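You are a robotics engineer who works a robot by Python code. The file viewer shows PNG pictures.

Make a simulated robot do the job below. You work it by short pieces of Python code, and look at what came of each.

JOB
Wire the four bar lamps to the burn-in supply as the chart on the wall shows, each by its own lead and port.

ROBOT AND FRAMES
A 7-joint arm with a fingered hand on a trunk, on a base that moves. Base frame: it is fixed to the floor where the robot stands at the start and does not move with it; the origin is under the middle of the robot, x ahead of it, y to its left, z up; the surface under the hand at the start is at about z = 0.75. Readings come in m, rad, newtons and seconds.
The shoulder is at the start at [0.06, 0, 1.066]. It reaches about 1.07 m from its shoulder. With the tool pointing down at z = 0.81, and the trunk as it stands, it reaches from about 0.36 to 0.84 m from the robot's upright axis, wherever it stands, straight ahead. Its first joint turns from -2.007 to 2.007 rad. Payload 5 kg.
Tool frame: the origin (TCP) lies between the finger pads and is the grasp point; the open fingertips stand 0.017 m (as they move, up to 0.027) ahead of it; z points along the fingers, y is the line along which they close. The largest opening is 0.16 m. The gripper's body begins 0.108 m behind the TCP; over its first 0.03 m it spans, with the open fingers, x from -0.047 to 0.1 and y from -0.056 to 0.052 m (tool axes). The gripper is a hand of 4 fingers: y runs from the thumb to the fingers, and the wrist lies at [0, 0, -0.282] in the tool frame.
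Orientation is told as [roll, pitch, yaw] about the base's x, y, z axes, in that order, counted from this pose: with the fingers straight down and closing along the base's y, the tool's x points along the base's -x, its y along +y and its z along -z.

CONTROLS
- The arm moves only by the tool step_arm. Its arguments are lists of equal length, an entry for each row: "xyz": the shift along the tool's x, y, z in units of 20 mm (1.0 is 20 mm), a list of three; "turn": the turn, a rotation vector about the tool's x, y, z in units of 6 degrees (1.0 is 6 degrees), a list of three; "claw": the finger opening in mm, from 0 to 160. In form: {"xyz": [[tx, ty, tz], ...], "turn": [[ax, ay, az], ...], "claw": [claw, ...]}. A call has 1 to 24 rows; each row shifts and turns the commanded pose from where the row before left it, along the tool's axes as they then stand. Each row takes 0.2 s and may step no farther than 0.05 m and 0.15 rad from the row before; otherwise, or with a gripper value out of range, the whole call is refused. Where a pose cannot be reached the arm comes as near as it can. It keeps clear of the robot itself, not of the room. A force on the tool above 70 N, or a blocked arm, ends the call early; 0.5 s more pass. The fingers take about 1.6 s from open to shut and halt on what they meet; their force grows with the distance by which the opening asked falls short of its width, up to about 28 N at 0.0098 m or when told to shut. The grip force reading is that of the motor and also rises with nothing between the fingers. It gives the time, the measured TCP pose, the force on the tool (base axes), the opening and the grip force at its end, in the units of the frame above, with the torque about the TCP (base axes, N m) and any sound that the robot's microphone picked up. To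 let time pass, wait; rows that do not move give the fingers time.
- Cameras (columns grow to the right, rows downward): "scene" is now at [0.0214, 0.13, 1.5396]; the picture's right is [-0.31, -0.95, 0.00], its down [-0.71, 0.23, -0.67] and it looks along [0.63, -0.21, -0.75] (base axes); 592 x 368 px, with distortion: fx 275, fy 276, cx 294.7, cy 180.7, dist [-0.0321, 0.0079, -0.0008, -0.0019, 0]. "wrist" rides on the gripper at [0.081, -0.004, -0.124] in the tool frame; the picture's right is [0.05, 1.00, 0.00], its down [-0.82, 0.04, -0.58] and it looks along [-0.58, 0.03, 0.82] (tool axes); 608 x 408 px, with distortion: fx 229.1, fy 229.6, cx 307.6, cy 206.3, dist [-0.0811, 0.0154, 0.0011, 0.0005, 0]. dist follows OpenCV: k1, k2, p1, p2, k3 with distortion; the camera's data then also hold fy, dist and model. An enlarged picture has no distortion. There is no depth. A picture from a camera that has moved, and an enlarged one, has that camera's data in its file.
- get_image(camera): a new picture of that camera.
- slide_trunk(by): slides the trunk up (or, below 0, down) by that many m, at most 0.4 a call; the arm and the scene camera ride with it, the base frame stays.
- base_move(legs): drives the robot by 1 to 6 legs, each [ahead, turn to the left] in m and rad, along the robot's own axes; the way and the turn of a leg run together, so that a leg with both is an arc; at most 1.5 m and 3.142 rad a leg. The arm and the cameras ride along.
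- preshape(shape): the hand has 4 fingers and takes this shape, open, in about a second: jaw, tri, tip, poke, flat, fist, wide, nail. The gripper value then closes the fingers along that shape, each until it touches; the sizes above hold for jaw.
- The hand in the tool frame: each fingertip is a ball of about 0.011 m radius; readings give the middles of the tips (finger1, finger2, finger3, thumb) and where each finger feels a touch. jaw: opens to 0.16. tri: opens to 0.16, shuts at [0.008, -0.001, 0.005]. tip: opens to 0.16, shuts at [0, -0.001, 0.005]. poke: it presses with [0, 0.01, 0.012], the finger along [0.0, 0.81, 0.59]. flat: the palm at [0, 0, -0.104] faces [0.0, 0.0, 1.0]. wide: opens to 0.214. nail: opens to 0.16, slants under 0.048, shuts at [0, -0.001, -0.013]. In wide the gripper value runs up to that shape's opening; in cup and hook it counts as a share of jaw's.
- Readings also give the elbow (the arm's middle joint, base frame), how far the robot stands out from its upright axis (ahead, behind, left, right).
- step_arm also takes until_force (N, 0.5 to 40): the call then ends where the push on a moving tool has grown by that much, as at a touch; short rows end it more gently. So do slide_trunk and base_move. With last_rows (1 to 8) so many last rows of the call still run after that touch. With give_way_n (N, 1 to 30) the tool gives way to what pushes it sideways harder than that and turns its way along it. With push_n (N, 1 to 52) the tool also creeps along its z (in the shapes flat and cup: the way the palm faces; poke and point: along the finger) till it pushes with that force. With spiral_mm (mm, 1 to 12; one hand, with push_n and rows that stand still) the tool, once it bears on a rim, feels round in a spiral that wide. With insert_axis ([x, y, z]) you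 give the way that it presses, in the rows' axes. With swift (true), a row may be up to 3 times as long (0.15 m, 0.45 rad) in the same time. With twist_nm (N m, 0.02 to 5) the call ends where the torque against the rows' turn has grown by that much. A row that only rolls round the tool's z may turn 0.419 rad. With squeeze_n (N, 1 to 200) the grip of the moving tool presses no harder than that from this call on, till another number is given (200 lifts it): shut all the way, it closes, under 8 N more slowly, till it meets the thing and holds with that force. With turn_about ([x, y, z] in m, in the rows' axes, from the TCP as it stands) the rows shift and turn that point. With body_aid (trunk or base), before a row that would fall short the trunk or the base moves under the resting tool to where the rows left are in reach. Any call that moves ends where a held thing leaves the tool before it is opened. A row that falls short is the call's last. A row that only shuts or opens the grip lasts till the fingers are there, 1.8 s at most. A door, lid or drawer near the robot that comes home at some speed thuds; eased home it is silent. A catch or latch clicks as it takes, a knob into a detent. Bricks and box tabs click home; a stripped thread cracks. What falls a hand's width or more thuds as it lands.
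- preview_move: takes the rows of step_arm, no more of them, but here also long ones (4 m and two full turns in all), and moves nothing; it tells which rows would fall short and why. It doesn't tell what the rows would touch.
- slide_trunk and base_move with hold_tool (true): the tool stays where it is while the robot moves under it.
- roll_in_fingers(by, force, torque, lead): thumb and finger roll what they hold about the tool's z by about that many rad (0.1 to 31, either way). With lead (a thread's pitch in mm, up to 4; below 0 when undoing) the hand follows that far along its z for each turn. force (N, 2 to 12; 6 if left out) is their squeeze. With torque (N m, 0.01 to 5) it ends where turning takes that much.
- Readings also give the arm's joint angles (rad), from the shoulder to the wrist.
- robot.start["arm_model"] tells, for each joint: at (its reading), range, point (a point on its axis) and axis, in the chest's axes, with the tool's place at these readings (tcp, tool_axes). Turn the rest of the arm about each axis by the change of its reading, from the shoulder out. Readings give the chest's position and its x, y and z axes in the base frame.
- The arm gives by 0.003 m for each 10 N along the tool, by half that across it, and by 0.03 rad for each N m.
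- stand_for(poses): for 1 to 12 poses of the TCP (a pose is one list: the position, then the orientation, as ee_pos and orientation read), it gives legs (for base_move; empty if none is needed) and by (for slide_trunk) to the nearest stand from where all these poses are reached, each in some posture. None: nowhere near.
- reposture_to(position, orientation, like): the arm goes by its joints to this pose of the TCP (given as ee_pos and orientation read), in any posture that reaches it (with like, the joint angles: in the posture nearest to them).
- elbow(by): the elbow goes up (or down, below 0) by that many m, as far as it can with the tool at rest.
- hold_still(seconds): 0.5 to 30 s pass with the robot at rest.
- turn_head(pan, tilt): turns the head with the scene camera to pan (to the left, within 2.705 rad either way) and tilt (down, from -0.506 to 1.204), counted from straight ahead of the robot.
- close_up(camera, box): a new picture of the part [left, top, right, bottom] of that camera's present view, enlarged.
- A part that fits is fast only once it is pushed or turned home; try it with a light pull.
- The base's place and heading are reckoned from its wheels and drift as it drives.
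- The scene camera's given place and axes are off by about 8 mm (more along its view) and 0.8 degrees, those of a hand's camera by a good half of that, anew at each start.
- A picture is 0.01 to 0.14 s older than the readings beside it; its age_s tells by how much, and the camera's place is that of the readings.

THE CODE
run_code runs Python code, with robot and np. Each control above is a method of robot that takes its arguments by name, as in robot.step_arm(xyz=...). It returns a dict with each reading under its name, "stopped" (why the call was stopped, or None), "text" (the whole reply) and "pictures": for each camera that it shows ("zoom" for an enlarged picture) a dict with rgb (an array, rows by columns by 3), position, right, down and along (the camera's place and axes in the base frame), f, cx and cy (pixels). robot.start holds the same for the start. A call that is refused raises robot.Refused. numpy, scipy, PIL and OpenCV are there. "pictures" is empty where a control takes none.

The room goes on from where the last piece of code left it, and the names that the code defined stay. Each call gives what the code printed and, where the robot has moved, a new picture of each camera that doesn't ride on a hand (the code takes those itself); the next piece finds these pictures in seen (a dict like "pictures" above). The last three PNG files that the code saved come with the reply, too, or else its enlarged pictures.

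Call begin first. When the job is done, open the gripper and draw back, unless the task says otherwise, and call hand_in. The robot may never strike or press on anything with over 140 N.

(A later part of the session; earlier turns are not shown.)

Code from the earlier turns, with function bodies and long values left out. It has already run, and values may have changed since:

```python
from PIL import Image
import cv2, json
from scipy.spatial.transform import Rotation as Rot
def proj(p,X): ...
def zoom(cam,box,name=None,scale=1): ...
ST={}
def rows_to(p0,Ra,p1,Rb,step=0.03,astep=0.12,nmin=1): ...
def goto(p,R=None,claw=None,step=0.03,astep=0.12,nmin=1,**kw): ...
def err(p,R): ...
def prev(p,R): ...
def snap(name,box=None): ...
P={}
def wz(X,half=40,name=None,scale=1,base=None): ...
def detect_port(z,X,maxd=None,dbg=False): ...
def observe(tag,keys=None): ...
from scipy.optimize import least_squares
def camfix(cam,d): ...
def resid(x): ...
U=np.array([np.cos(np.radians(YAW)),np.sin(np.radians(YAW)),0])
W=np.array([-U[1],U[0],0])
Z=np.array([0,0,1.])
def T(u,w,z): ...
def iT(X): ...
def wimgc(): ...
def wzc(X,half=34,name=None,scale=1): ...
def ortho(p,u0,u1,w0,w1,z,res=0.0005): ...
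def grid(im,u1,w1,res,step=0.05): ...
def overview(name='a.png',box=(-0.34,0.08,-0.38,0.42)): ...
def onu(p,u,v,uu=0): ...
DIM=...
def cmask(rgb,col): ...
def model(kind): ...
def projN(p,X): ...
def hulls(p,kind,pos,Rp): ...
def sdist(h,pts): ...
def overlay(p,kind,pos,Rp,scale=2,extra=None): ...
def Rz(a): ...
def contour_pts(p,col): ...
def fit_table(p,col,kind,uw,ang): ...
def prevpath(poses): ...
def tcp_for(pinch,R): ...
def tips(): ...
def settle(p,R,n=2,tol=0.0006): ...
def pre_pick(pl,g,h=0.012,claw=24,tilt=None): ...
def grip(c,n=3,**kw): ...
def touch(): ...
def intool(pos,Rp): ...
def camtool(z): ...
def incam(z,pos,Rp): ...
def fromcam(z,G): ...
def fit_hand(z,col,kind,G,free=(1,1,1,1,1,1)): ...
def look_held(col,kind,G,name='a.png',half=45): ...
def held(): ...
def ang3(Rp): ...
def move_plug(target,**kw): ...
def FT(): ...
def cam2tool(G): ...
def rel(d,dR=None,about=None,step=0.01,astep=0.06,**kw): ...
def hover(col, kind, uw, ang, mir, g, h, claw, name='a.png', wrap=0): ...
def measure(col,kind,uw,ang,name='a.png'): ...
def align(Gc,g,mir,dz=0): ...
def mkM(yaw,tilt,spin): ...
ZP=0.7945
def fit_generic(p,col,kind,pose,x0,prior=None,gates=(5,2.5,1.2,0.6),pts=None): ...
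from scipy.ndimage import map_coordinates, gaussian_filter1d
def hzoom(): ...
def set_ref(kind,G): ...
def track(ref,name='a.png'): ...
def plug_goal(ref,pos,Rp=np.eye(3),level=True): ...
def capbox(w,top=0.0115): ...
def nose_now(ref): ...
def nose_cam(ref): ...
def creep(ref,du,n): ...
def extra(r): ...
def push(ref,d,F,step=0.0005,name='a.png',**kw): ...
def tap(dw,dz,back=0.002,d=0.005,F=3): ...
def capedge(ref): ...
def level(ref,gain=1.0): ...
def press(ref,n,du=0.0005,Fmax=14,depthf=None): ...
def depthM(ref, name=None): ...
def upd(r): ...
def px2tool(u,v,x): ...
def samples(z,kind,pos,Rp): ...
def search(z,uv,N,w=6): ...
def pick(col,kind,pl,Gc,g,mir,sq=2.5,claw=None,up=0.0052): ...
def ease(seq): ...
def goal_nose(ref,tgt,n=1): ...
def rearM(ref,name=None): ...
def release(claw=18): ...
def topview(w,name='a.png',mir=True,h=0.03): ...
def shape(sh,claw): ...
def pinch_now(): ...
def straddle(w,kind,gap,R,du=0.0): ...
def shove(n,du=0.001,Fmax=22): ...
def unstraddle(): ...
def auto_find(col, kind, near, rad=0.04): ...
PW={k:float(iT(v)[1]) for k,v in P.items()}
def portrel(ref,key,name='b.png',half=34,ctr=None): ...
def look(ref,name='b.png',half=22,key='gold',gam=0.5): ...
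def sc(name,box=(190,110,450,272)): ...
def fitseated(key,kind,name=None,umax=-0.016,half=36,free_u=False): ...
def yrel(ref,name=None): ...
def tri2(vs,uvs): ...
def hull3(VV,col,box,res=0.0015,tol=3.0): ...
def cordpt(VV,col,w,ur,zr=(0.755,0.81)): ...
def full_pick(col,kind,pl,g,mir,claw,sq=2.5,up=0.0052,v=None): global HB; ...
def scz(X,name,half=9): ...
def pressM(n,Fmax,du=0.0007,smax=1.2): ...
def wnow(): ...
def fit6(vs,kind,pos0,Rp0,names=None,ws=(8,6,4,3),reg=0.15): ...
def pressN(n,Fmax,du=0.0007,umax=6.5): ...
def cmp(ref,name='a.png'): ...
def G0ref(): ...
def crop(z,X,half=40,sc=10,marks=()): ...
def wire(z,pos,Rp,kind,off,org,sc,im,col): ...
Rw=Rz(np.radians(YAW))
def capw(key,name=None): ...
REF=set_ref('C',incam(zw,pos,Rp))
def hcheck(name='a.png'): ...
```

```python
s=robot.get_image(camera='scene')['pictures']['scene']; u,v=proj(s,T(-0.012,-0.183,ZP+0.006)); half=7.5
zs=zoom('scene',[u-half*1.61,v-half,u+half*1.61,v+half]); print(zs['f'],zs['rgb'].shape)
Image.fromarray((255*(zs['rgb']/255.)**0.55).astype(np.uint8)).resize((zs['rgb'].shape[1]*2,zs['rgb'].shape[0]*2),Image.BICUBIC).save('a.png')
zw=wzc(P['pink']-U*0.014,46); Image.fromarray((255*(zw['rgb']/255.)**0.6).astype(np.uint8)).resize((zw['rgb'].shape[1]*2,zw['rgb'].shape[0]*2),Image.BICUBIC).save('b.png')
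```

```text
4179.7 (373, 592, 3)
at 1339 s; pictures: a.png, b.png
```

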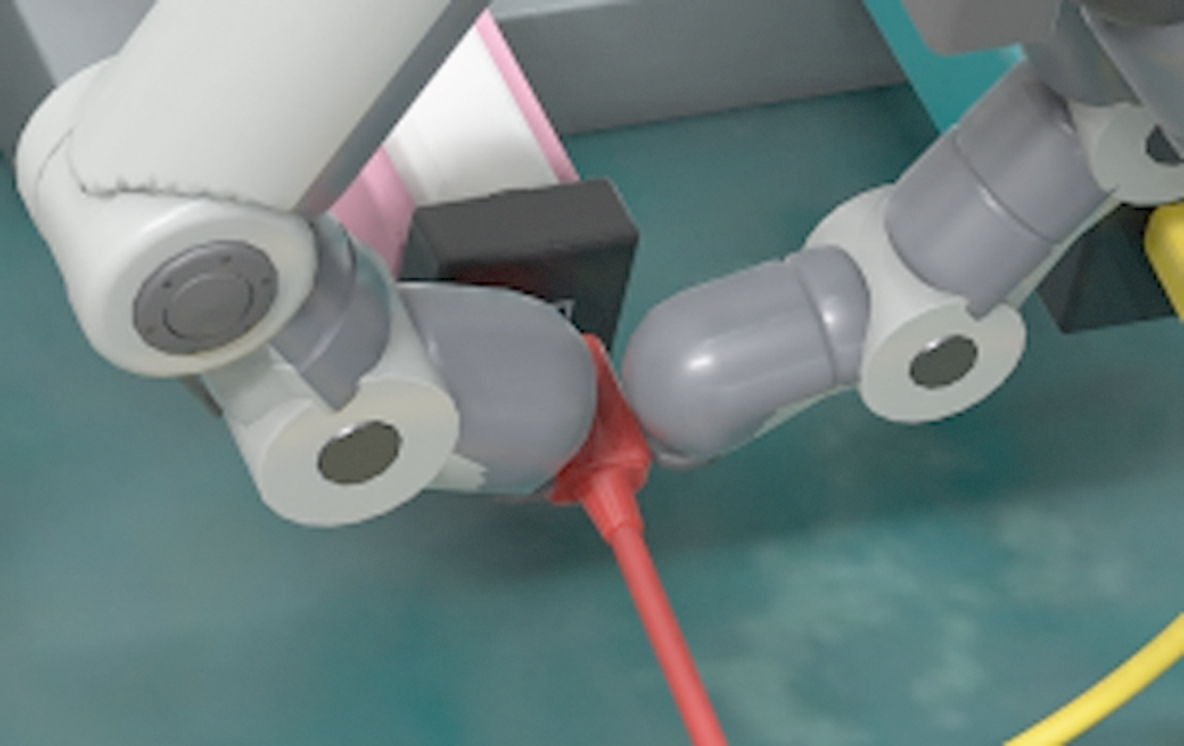

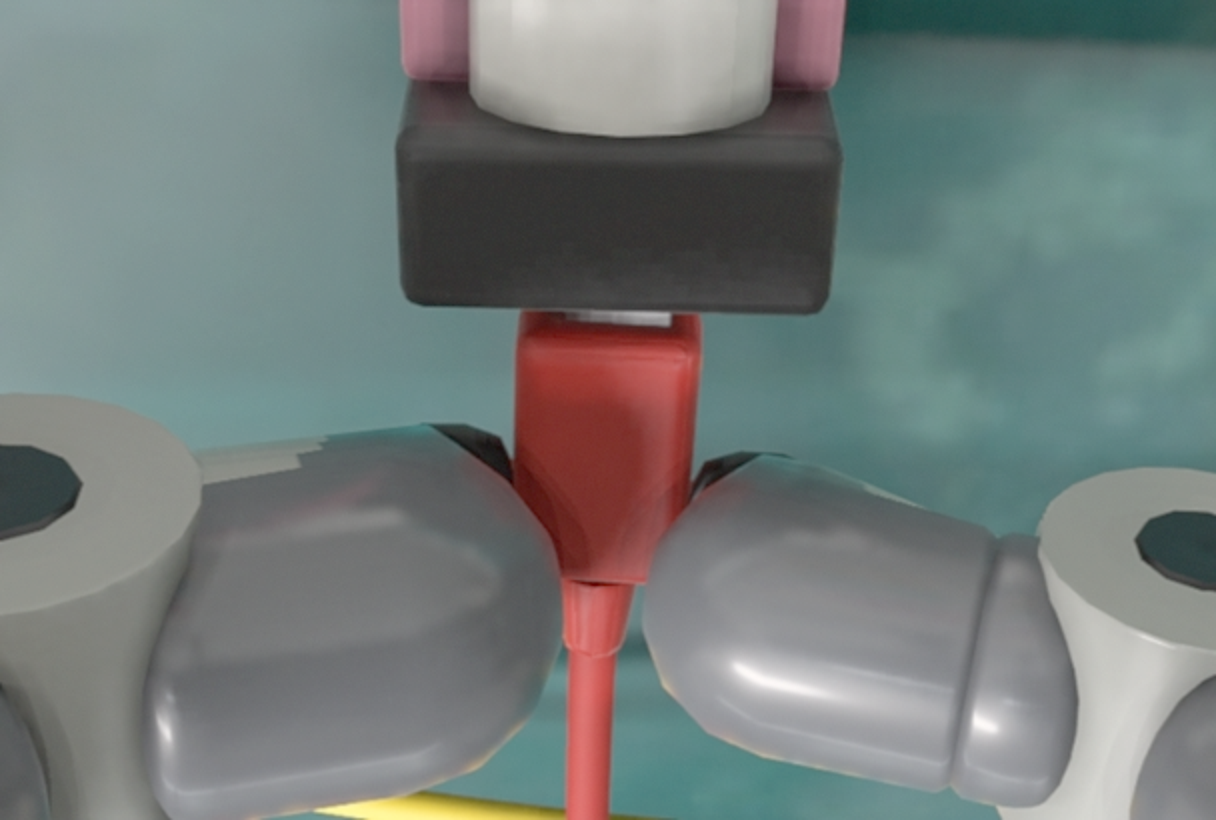

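```python
def frontM(name=None):
    # mirrored: distance from cap's front top edge to plug's front top edge and rear edge (mm along u, at the plug's top plane)
    pos,Rp=fromcam(wimgc(),REF['G']); z=wzc(pos-U*0.008,46); pos,Rp=fromcam(z,REF['G']); g=cv2.cvtColor(z['rgb'],cv2.COLOR_RGB2LAB).astype(float)
    out=[]
    for dw in(-0.0095,0.0095):
        us=np.arange(-0.006,0.022,0.00005); X=pos+np.outer(us,U)+W*dw; X[:,2]=pos[2]+0.0115; uv=projN(z,X)
        a=map_coordinates(g[...,0],[uv[:,1],uv[:,0]],order=1); gr=gaussian_filter1d(a,4,order=1); out.append(us[gr.argmin()])
    if name: Image.fromarray((255*(z['rgb']/255.)**0.6).astype(np.uint8)).resize((1216,820),Image.BICUBIC).save(name)
    return round(np.mean(out)*1000,2)
print(frontM())
rel([0,0,0],Rot.from_rotvec(W*np.radians(4)).as_matrix(),T(0,PW['pink'],ZP),astep=0.03); snap('o'); print(FT(),frontM(),depthM(REF),ST['r']['grip_width'])
for i in range(3):
    r=rel(U*0.0007); snap('o'); F=FT(); print(F,((nose_now(REF)+nose_cam(REF))*500).round(1),frontM(),depthM(REF),ST['r']['grip_width'])
    if F[0]<-6: break
frontM('b.png'); scz(T(-0.012,-0.183,ZP+0.006),'a.png',7.5); cmp(REF,'c.png'); print(touch())
```

```text
6.45
[-3.3 -6.2  0.8] 6.82 {'gap': np.float64(5.37), 'slip': np.float64(0.65)} 0.0039
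[-3.8 -5.3  1.1] [   0.8 -180.6  795.6] 6.1 {'gap': np.float64(5.4), 'slip': np.float64(-0.1)} 0.0039
[-4.7 -6.9  2.5] [   0.9 -180.4  795.5] 5.95 {'gap': np.float64(5.07), 'slip': np.float64(-0.0)} 0.0034
[-3.5 -5.5  1.4] [   2.7 -180.3  796.3] 4.9 {'gap': np.float64(5.1), 'slip': np.float64(-1.05)} 0.003
[(np.float64(78.8), 32), (np.float64(83.9), 6), (np.float64(95.0), 44), (np.float64(101.1), 14), (np.float64(108.8), 6), (np.float64(259.1), 19), (np.float64(262.1), 25), (np.float64(395.3), 5), (np.float64(402.4), 6)]
[(np.float64(11.8), 37), (np.float64(107.7), 5), (np.float64(112.9), 17), (np.float64(125.3), 11), (np.float64(263.6), 5), (np.float64(268.9), 30), (np.float64(272.1), 27), (np.float64(316.2), 6), (np.float64(372.8), 5), (np.float64(379.5), 6), (np.float64(395.1), 20)]
['touch: [[0.0304, 0.103, -0.0113], [0.0009, 0.0051, -0.0017], -, [-0.0021, -0.0083, -0.0026]]']
at 1344 s; pictures: scene, b.png, a.png, c.png
```

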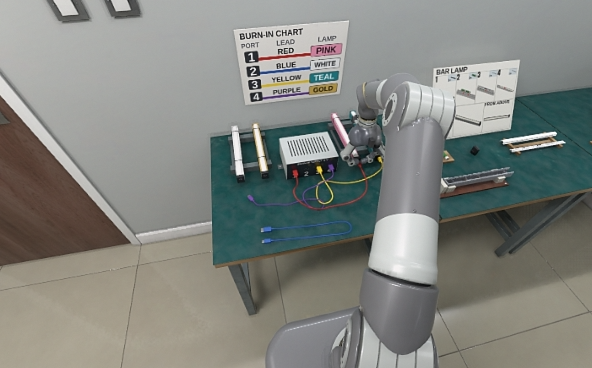

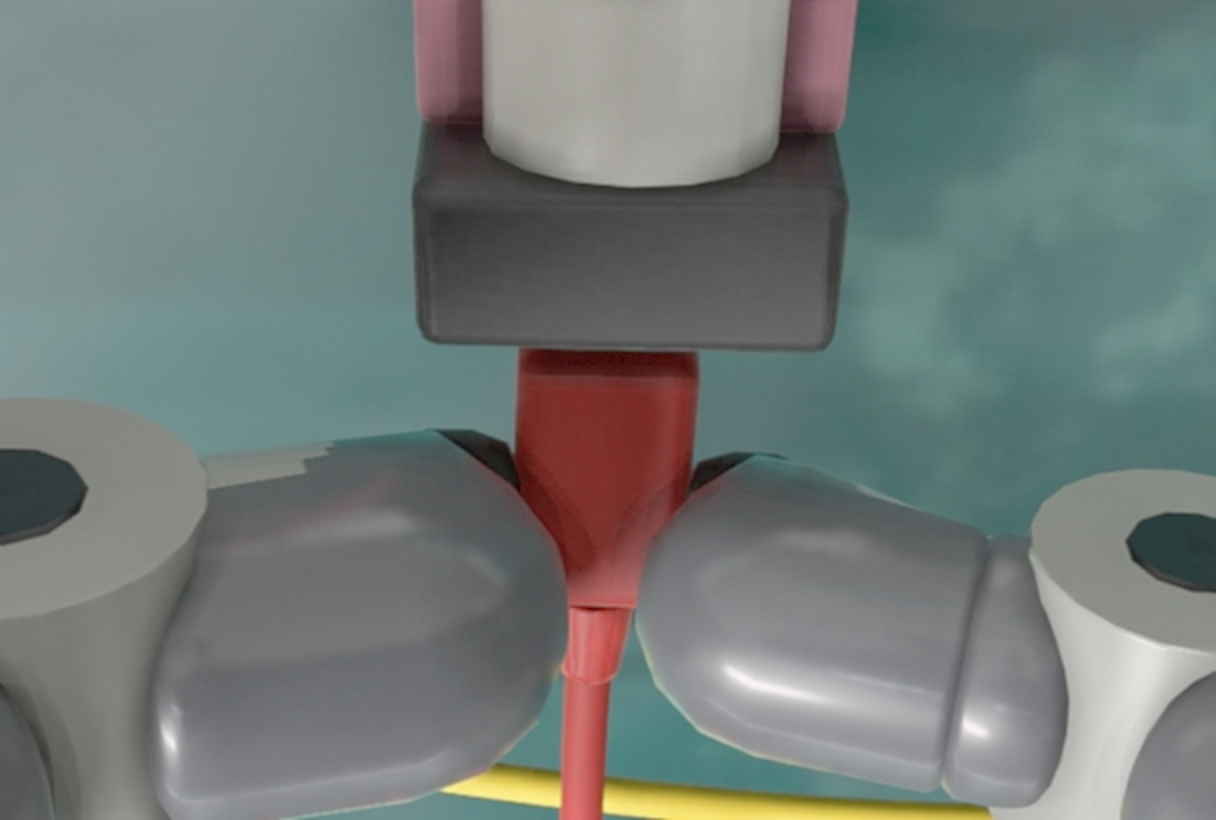

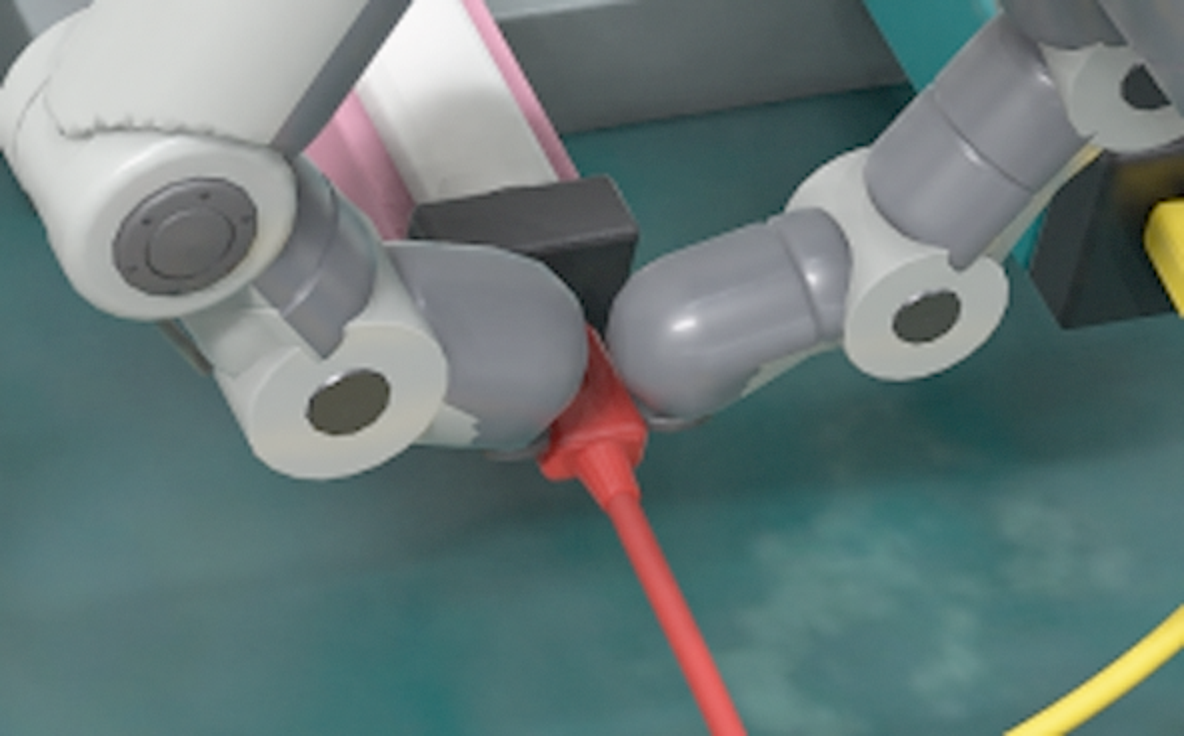

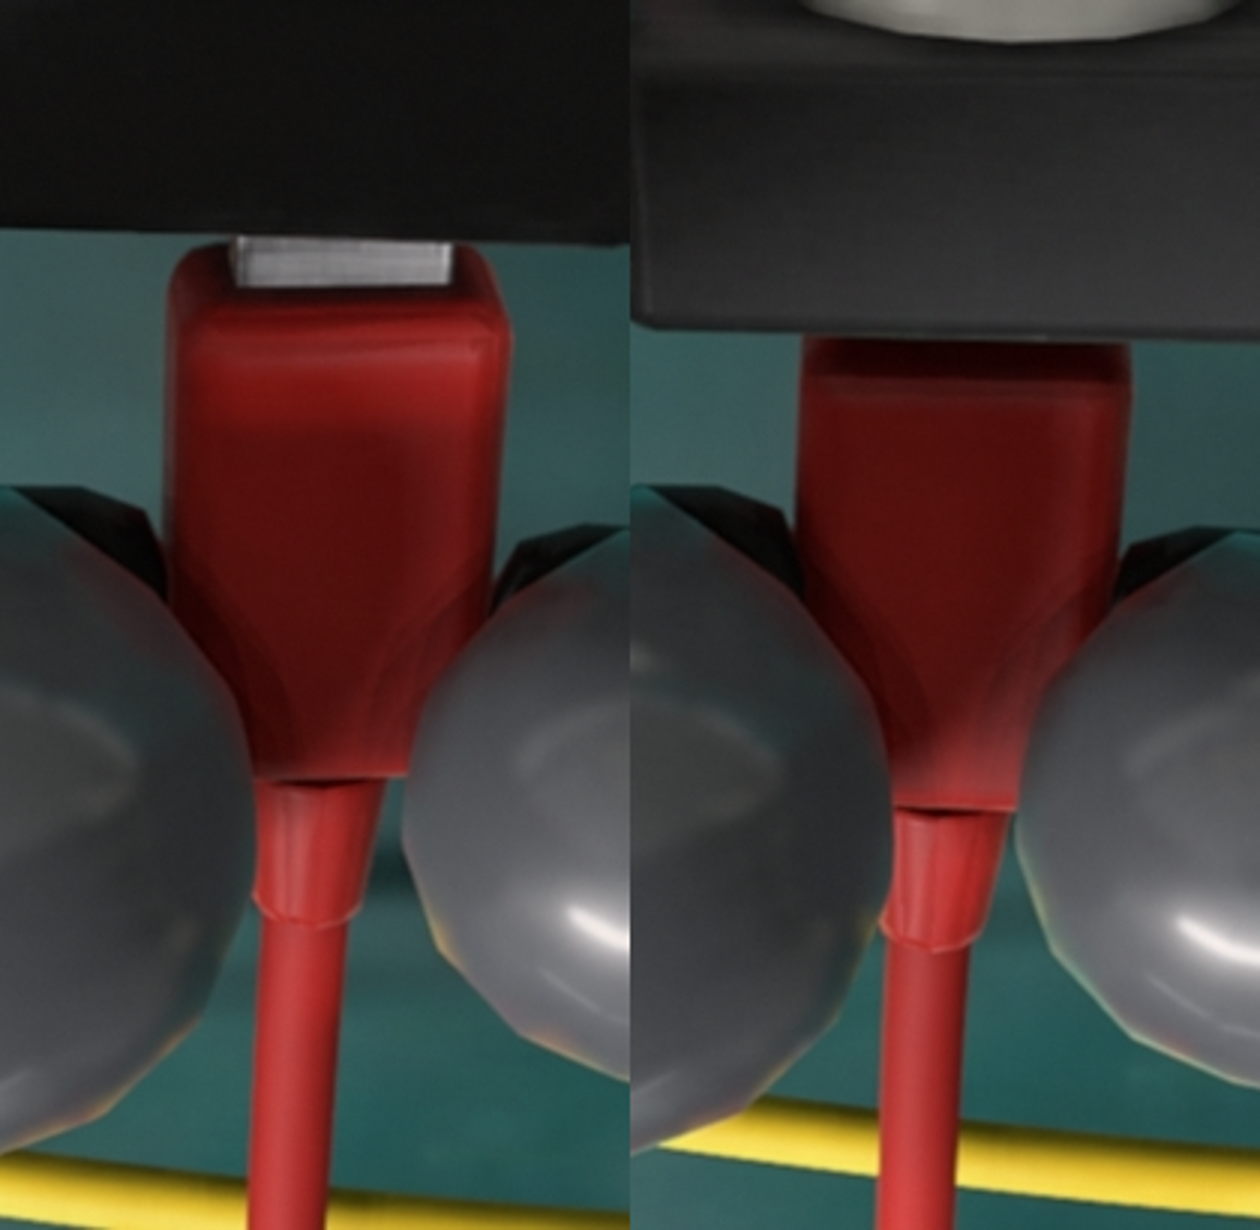

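```python
rel(-U*0.003,step=0.002); snap('o'); print(FT())
def rbox(c,h,r,R=np.eye(3),n=6):
    # points on a rounded box
    ph=np.linspace(0,np.pi/2,n); out=[]
    d=np.array([[np.cos(a)*np.cos(b),np.sin(a)*np.cos(b),np.sin(b)] for a in ph for b in ph])
    for sx in(-1,1):
        for sy in(-1,1):
            for sz in(-1,1):
                sg=np.array([sx,sy,sz]); out.append(sg*(np.array(h)-r+r*d))
    return np.concatenate(out)@R.T+c
from scipy.spatial import ConvexHull
def drawh(im,z,X,sc,col,off=(0,0),org=(0,0)):
    uv=projN(z,X)+off-np.array(org); h=ConvexHull(uv); cv2.polylines(im,[(((uv[h.vertices]+.5)*sc-.5)*16).astype(np.int32)],True,col,1,cv2.LINE_AA,4)
def plugpts(pos,Rp,kind='C'):
    d=DIM[kind]; ang=np.linspace(0,6.3,24)
    body=rbox(pos-Rp[:,0]*d['L']/2,[d['L']/2,d['W']/2,d['H']/2],0.0012,Rp)
    return body
def views2(key='pink'):
    s=robot.get_image(camera='scene')['pictures']['scene']; u,v=proj(s,P[key]-U*0.012+Z*0.006); half=7.5
    return zoom('scene',[u-half*1.61,v-half,u+half*1.61,v+half]), wzc(P[key]-U*0.014,46)
def draw2(zs,zw,pos,Rp,offs,offw,key='pink',name='a.png'):
    cap=rbox(P[key]+U*0.006,[0.006,0.0135,0.0115],0.001,Rw); ims=[]
    for z,off,sc,half in((zs,offs,5,100),(zw,offw,3,166)):
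        c=projN(z,(P[key]-U*0.013+Z*0.004)[None])[0]+off; org=(int(c[0]-half*0.65),int(c[1]-half))
        im=np.array(Image.fromarray((255*(z['rgb']/255.)**0.55).astype(np.uint8)).crop((org[0],org[1],org[0]+int(1.3*half),org[1]+2*half)).resize((int(1.3*half)*sc,2*half*sc),Image.BICUBIC))
        drawh(im,z,cap,sc,(255,255,0),off,org); drawh(im,z,plugpts(pos,Rp),sc,(0,255,0),off,org); ims.append(im[:996])
    Image.fromarray(np.concatenate(ims,1)).save(name)
zs,zw=views2(); pos,Rp=fromcam(zw,REF['G']); print(iT(pos),ang3(Rp))
draw2(zs,zw,pos-Rp[:,0]*0.0015,Rw,np.array([-6,-17.]),np.array([0,0.]))
```

```text
[ 0.2 -5.6  1.5]
[-0.00585209 -0.18131125  0.79671372] [ 2.4  3.7 -0.5]
at 1345 s; pictures: scene, a.png
```

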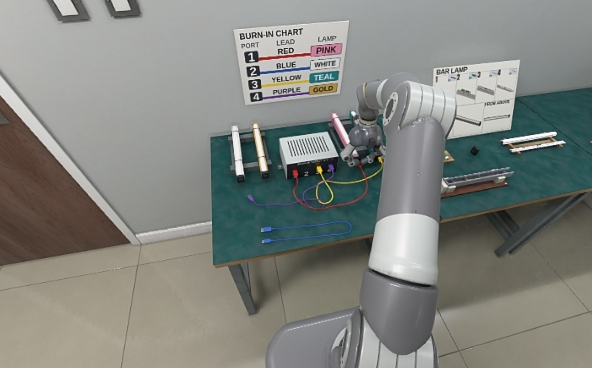

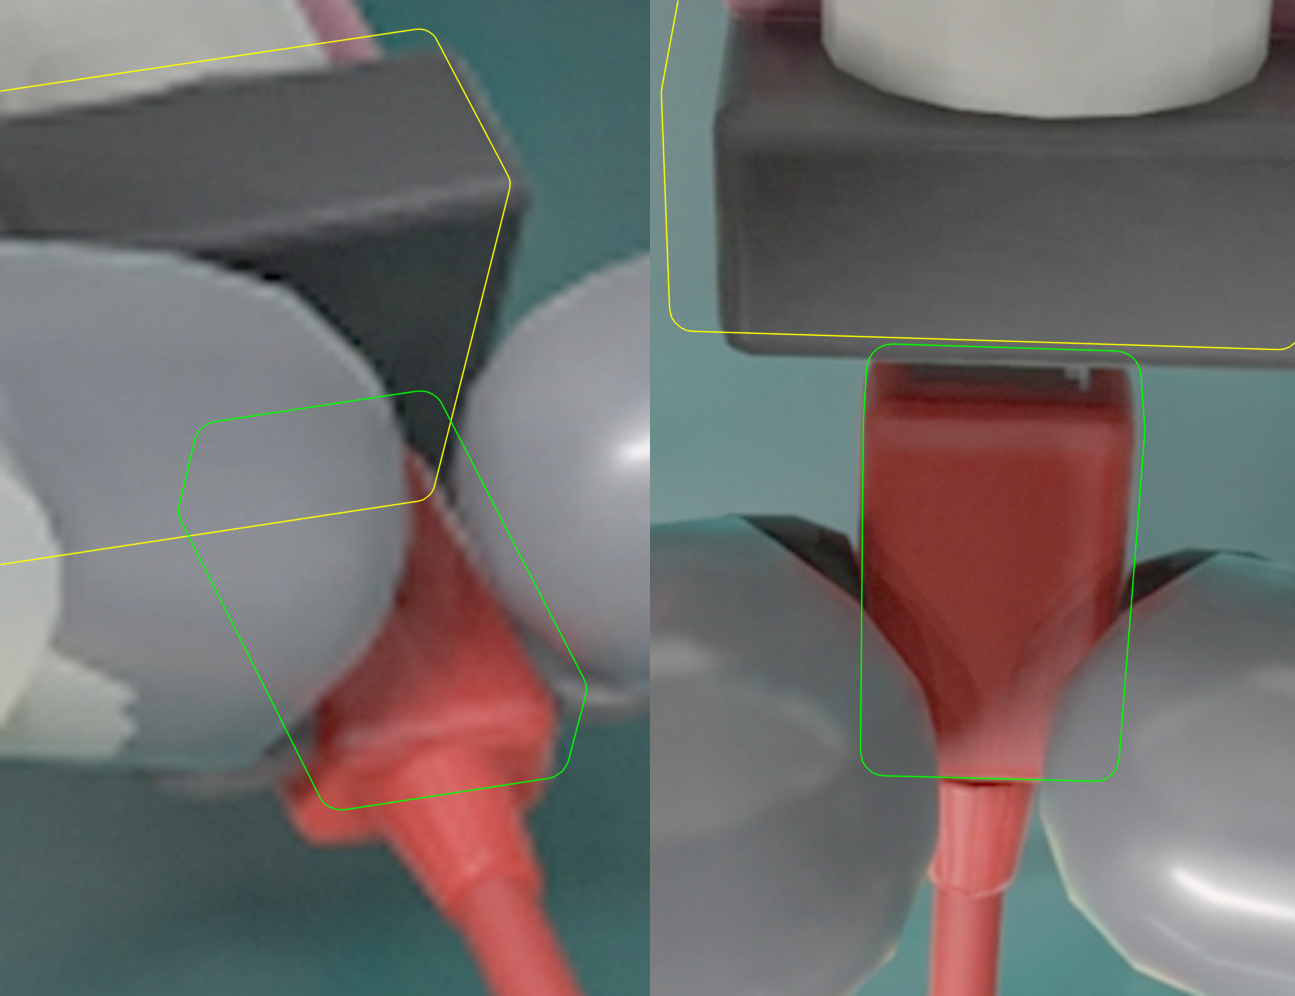

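```python
def hulld(z,X,pts):
    uv=projN(z,X); h=ConvexHull(uv); return (pts@h.equations[:,:2].T+h.equations[:,2]).max(1)
def orgs(z,off,half,key='pink'):
    c=projN(z,(P[key]-U*0.013+Z*0.004)[None])[0]+off; return np.array([int(c[0]-half*0.65),int(c[1]-half)])
os_=orgs(zs,np.array([-6,-17.]),100); ow_=orgs(zw,np.zeros(2),166)
S=lambda pts:(np.array(pts,float)+.5)/5-.5+os_
Wp=lambda pts:(np.array(pts,float)-[650,0]+.5)/3-.5+ow_
offs=np.array([-2.4,-13.6]); offw=np.array([18.3,7.3])
ps=S([(410,450),(440,497),(548,695),(555,720),(540,790),(315,842),(285,797),(360,835)])-offs
pw=Wp([(872,420),(1133,420),(868,520),(1126,560),(960,778),(1030,780)])-offw
pn=Wp([(1087,389)])[0]-offw
def res(x):
    pos=T(x[0]/1000,x[1]/1000,ZP+x[2]/1000); Rp=Rw@Rot.from_euler('xyz',np.radians(x[3:6])).as_matrix(); B=plugpts(pos,Rp)
    n=projN(zw,(pos+Rp@np.array([0,-0.00415,0.0013]))[None])[0]-pn
    return np.r_[hulld(zs,B,ps)*2,hulld(zw,B,pw),n,x[3:6]*0.15]
o=least_squares(res,[-7,-180,0,0,0,0]); print(o.x.round(2),o.fun.round(1))
x=o.x; pos=T(x[0]/1000,x[1]/1000,ZP+x[2]/1000); Rp=Rw@Rot.from_euler('xyz',np.radians(x[3:6])).as_matrix()
print('nose',iT(pos+Rp[:,0]*0.0065))
draw2(zs,zw,pos,Rp,offs,offw)
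```

```text
[  -6.85 -178.58    1.2    -1.92    0.69    2.21] [ 0.2  1.1 -1.4 -0.5  0.3  0.1 -2.4  0.3 -4.1 -2.4 -1.2 -3.9 -0.3 -0.1
  1.   0.7 -0.3  0.1  0.3]
nose [-3.55298254e-04 -1.78327893e-01  7.95626108e-01]
at 1345 s; pictures: a.png
```

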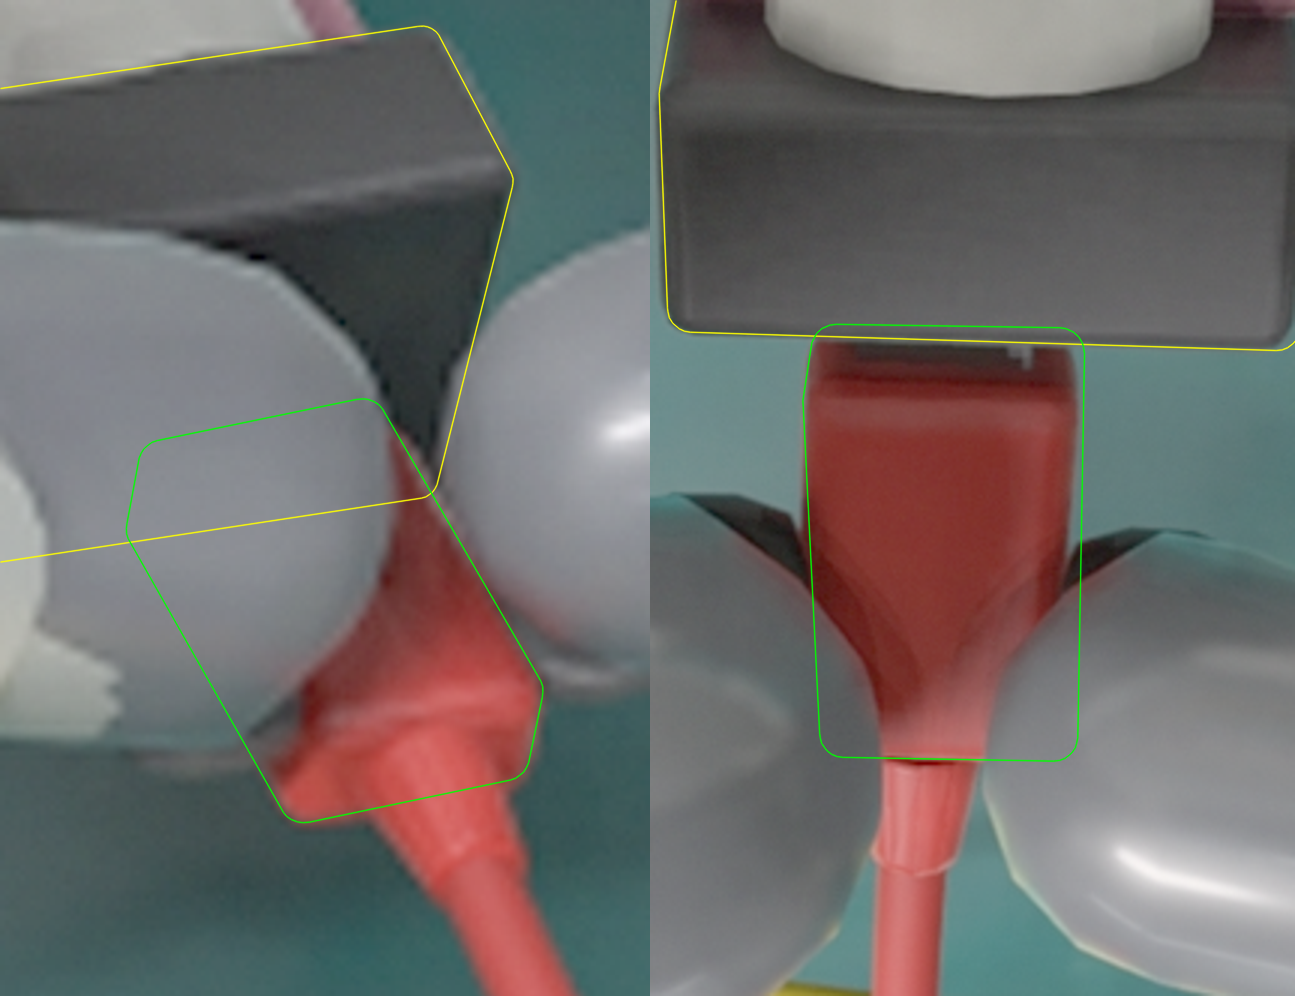

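```python
dist=(pos-zw['position'])@zw['along']; pos2=pos+(offw[0]*zw['right']+offw[1]*zw['down'])*dist/zw['f']
REF=set_ref('C',incam(zw,pos2,Rw))
capw('pink')
rel(-U*0.0005-W*0.0014-Z*0.0014,step=0.002); snap('o'); print(FT(),frontM()); dw=capw('pink','b.png')
def autooff(zs,zw):
    cap=rbox(P['pink']+U*0.006,[0.006,0.0135,0.0115],0.001,Rw); g=zw['rgb'].astype(float).sum(2)
    h=projN(zw,np.array([P['pink']+Z*0.0112+U*0.0001+W*w_ for w_ in (0.011,-0.011)])); dy=[]
    # lateral
    ws=np.arange(-0.018,0.018,0.00005); X=P['pink']+U*0.004+Z*0.0105+np.outer(ws,W); uv=projN(zw,X); gr=gaussian_filter1d(map_coordinates(g,[uv[:,1],uv[:,0]],order=1),3,order=1); n=len(ws)//2
    dx=(uv[gr[:n].argmin(),0]+uv[n+gr[n:].argmax(),0])/2-uv[n,0]
    for q in h:
        t=np.arange(-20,20,0.1); gr=gaussian_filter1d(map_coordinates(g,[q[1]+t,q[0]+dx+0*t],order=1),6,order=1); dy.append(t[gr.argmax()])
    return np.array([dx,np.mean(dy)])
zs,zw=views2(); offw=autooff(zs,zw); pos,Rp=fromcam(zw,REF['G']); dist=(pos-zw['position'])@zw['along']; pos=pos-(offw[0]*zw['right']+offw[1]*zw['down'])*dist/zw['f']
print(offw,iT(pos),ang3(Rp)); draw2(zs,zw,pos,Rp,offs,offw)
```

```text
cap edges [[-15.6, 11.5], [-15.6, 11.5], [-15.6, 11.5]] cap centre -182.28 nose cam [  -1.04 -181.16  796.37] dw -1.12
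[ 0.5 -3.8  1.7] 8.57
cap edges [[-14.5, 12.4], [-14.5, 12.4], [-14.5, 12.4]] cap centre -181.29 nose cam [  -1.43 -180.83  795.58] dw -0.47
[8.57450314 1.        ] [-0.00787108 -0.17963921  0.79547379] [-0.  -0.1  0.1]
at 1346 s; pictures: scene, b.png, a.png
```

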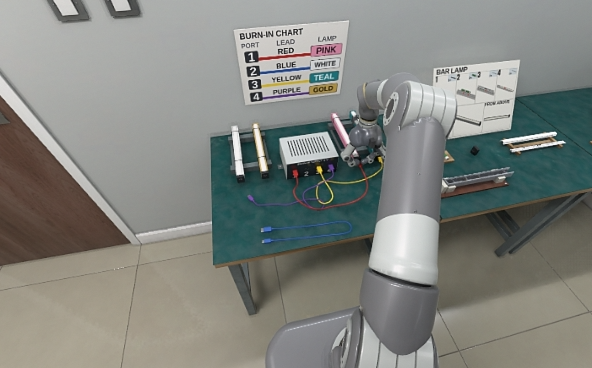

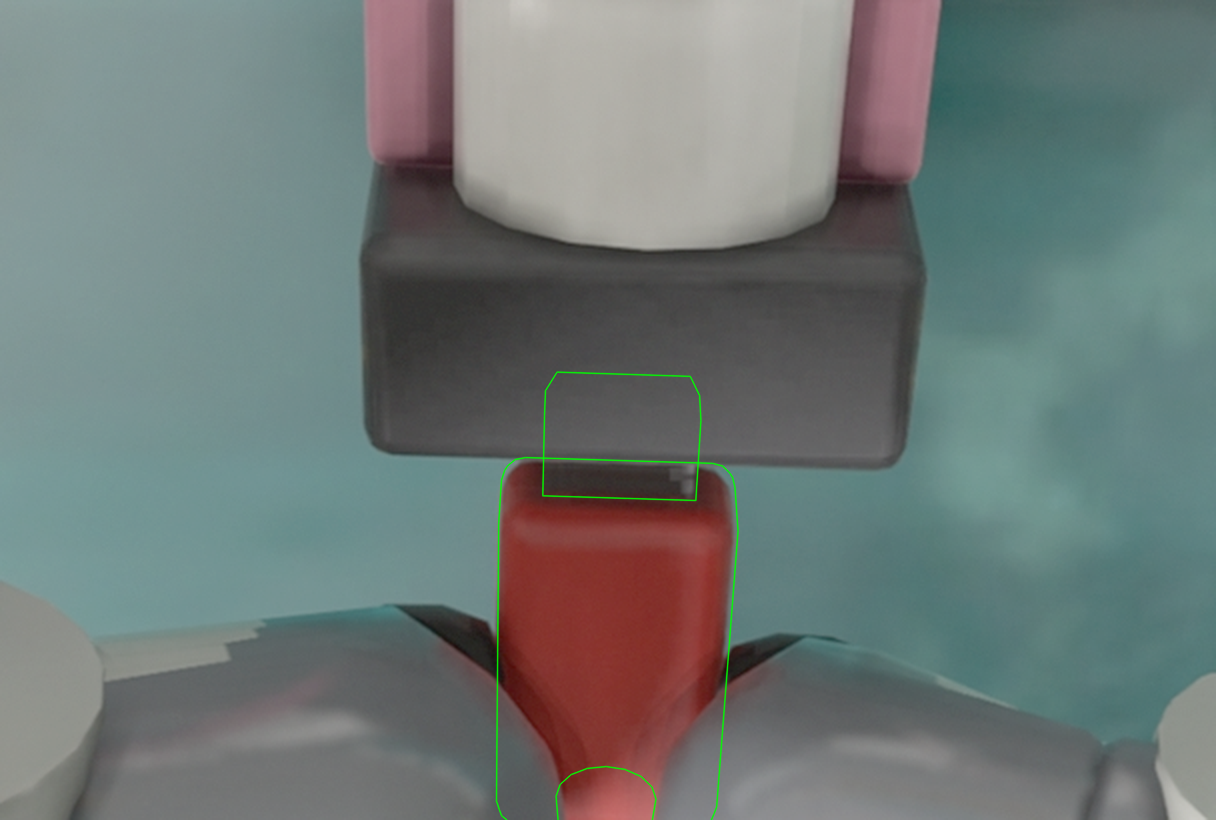

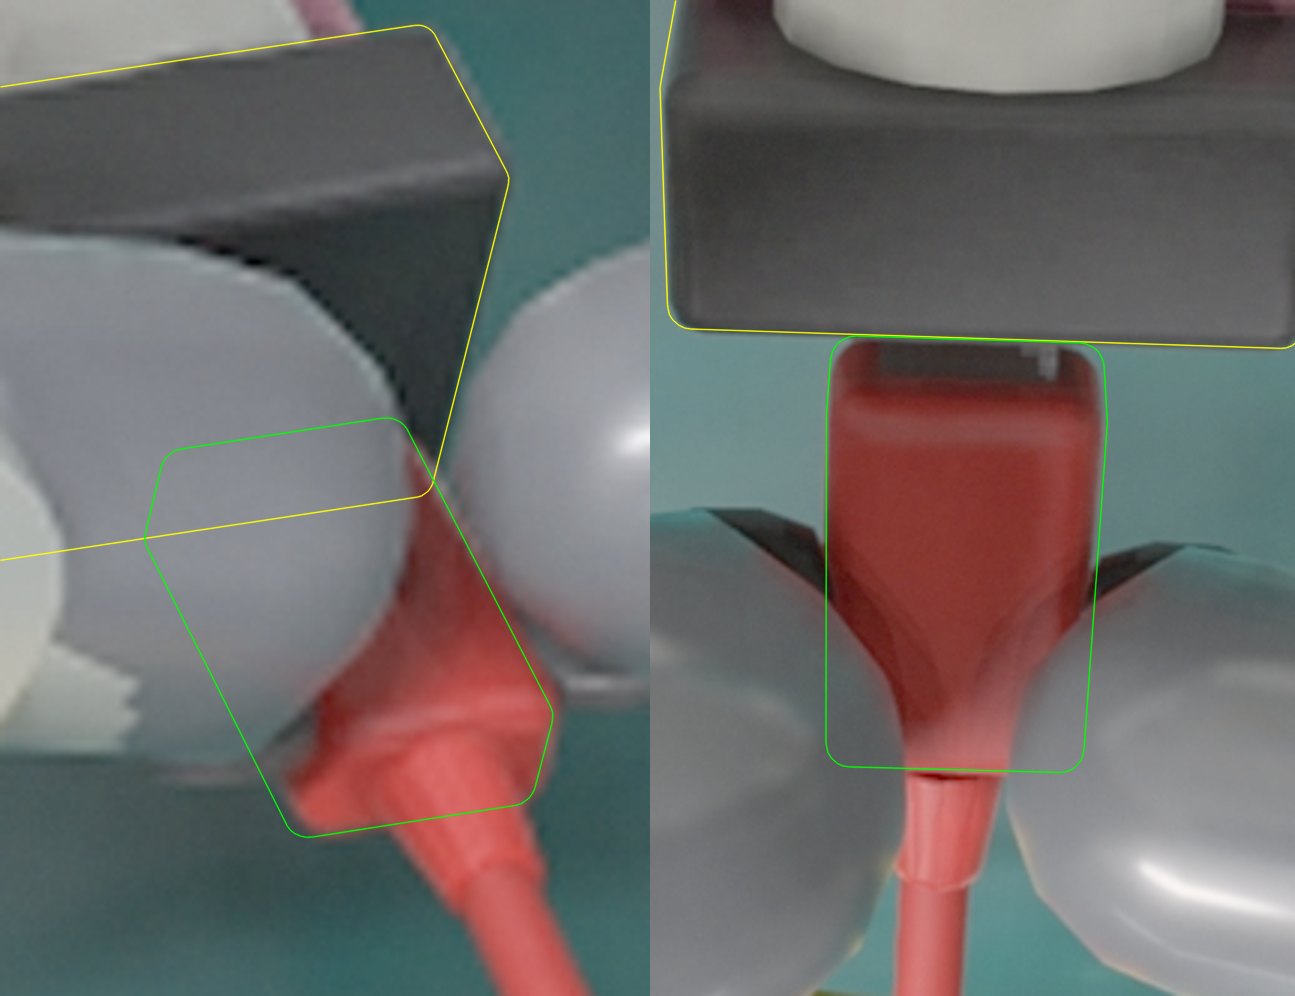

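```python
def chk2(name='a.png'):
    global zs,zw,offw
    zs,zw=views2(); offw=autooff(zs,zw); pos,Rp=fromcam(zw,REF['G']); dist=(pos-zw['position'])@zw['along']; pos=pos-(offw[0]*zw['right']+offw[1]*zw['down'])*dist/zw['f']
    print(offw.round(1),(iT(pos)*1000).round(2),ang3(Rp),'F',FT())
    if name: draw2(zs,zw,pos,Rp,offs,offw,name=name)
    return pos
rel(-W*0.0005-Z*0.0017,step=0.002); snap('o'); chk2()
```

```text
[12.5 -0.9] [  -7.28 -180.65  794.85] [-0.2 -0.2  0.3] F [-0.5 -2.5  3.3]
at 1347 s; pictures: scene, a.png
```

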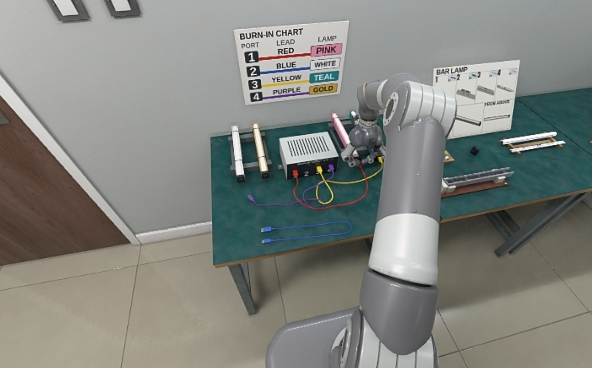

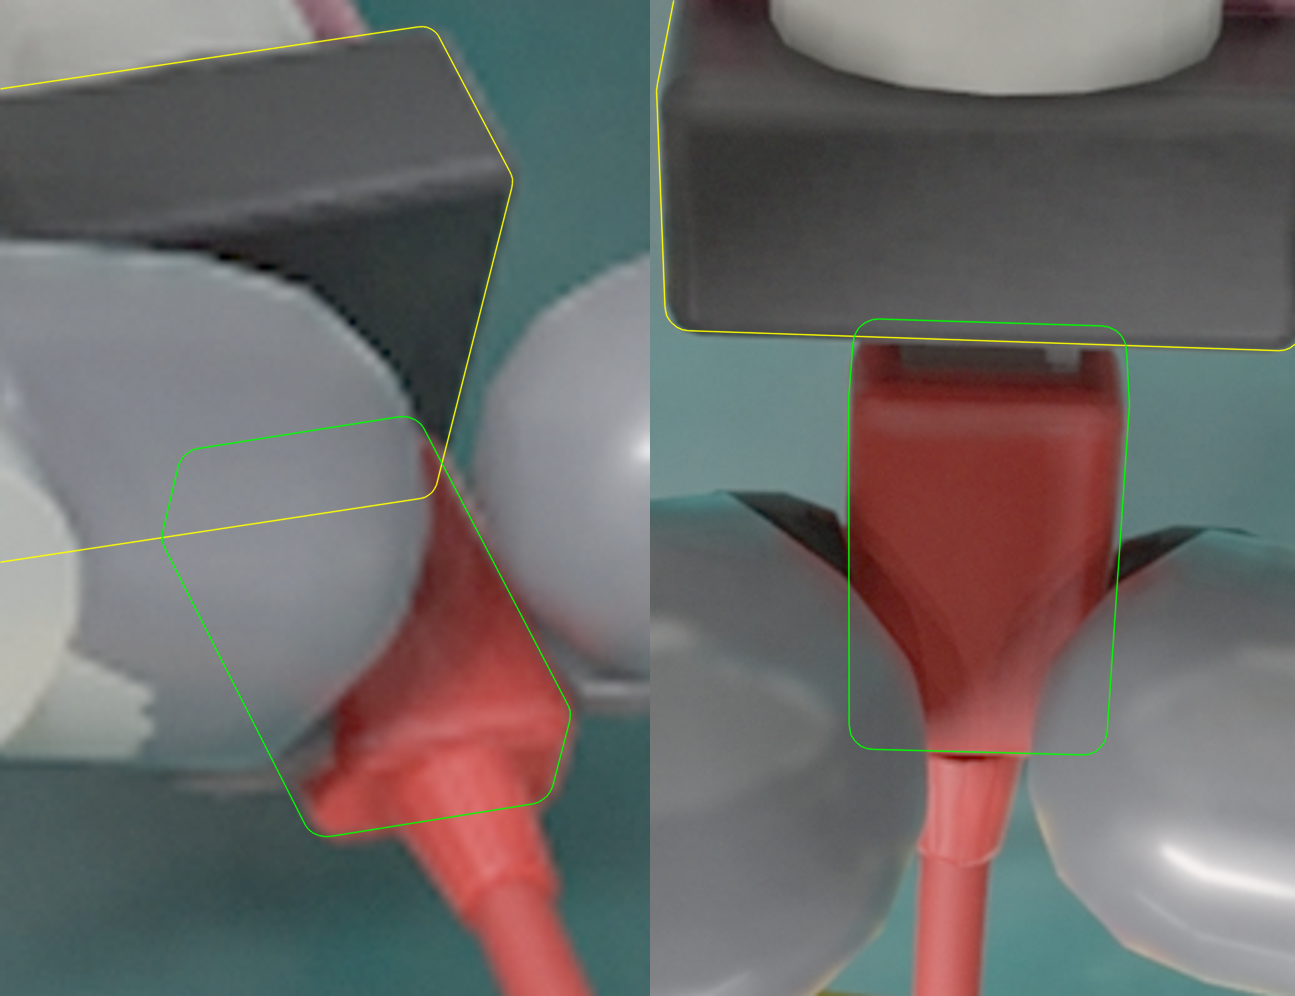

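```python
rel(W*0.0003+U*0.0007); snap('o'); chk2(None); print(rearM(REF))
for i in range(3):
    rel(U*0.0007); snap('o'); chk2(None); s_=rearM(REF); print(s_,ST['r']['grip_width'])
    if s_<-0.6: break
chk2()
```

```text
[12.7 -1.7] [  -7.29 -180.81  794.65] [-0.2 -0.2  0.3] F [-0.3 -2.9  3. ]
-0.8
[ 3.4 -1.1] [  -6.62 -180.6   794.78] [-0.1  0.   0. ] F [-2.2 -3.1  2.5]
-0.85 0.0036
[ 3.2 -1.2] [  -6.63 -180.63  794.79] [-0.1  0.   0. ] F [-2.2 -3.1  2.5]
at 1349 s; pictures: scene, a.png
```

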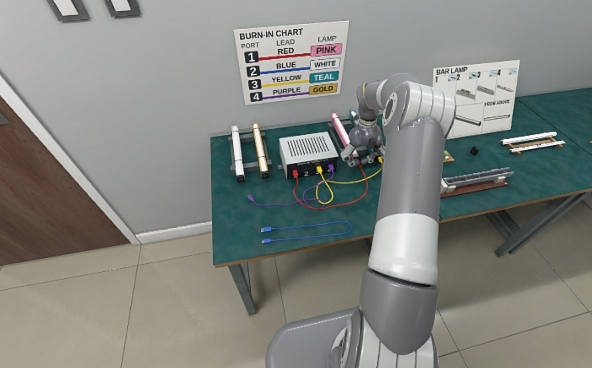

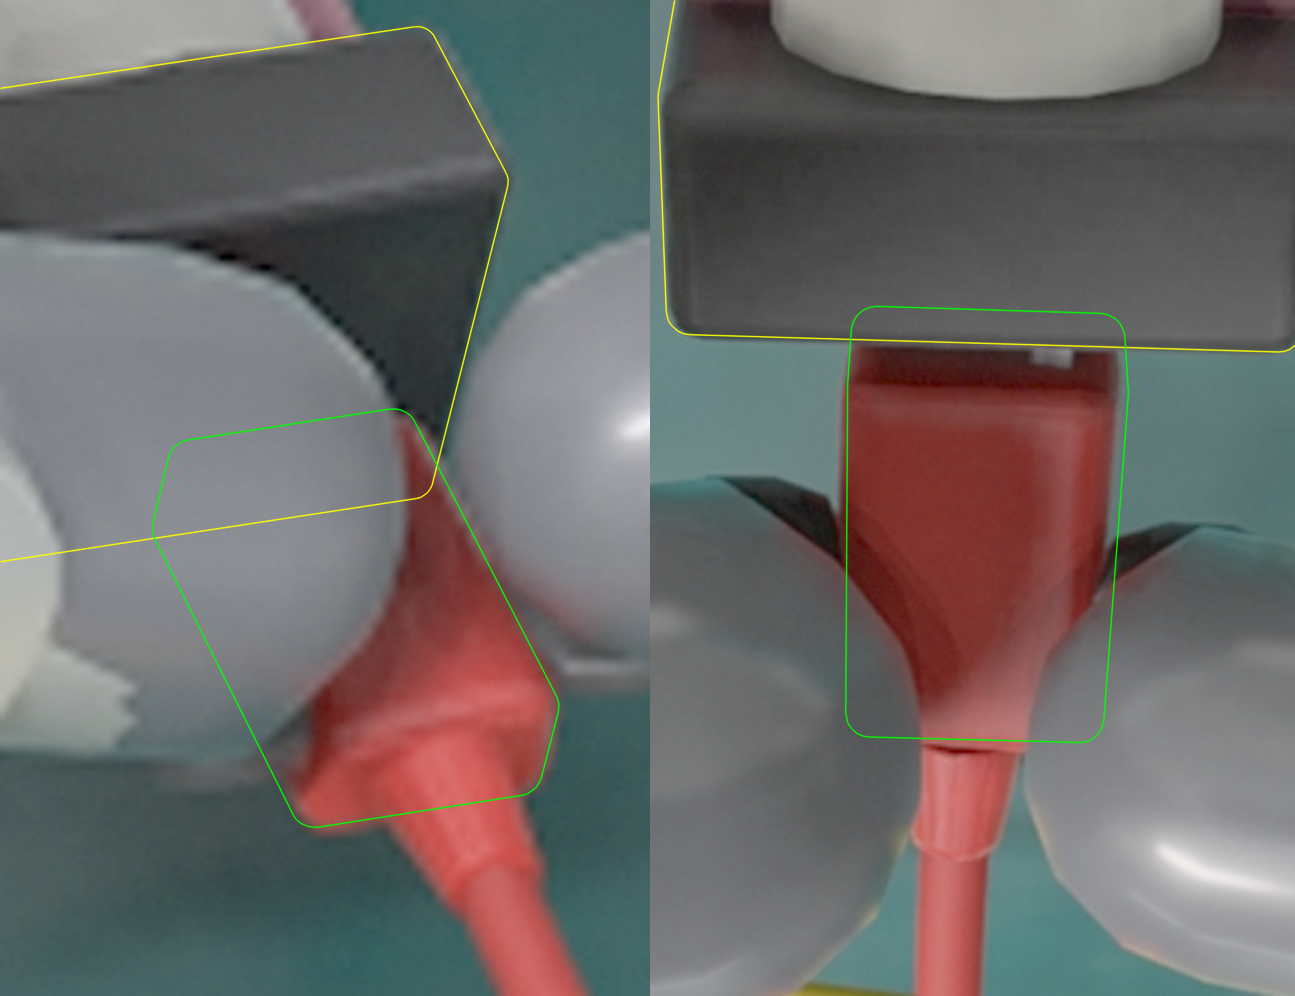

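```python
for i in range(4):
    rel(U*0.0007); snap('o'); chk2(None); s_=rearM(REF); print(s_,ST['r']['grip_width'])
    if s_<-1.35: break
chk2()
```

```text
[ 4.  -1.2] [  -6.2  -180.82  794.52] [-0.1 -0.  -0. ] F [-3.  -2.8  4.3]
-0.85 0.0037
[ 4.  -1.2] [  -6.2  -180.81  794.52] [-0.1 -0.  -0. ] F [-3.3 -2.4  4.3]
-0.85 0.0037
[ 4. -1.] [  -5.95 -180.73  794.39] [-0.2 -0.1 -0.1] F [-3.9 -3.4  4.8]
-0.85 0.0037
[4.7 3.1] [  -5.46 -180.69  794.69] [-0.3 -0.1 -0.2] F [-3.9 -3.9  4.2]
-0.9 0.0037
[4.7 3.1] [  -5.46 -180.69  794.69] [-0.3 -0.1 -0.2] F [-3.9 -3.9  4.2]
at 1352 s; pictures: scene, a.png
```

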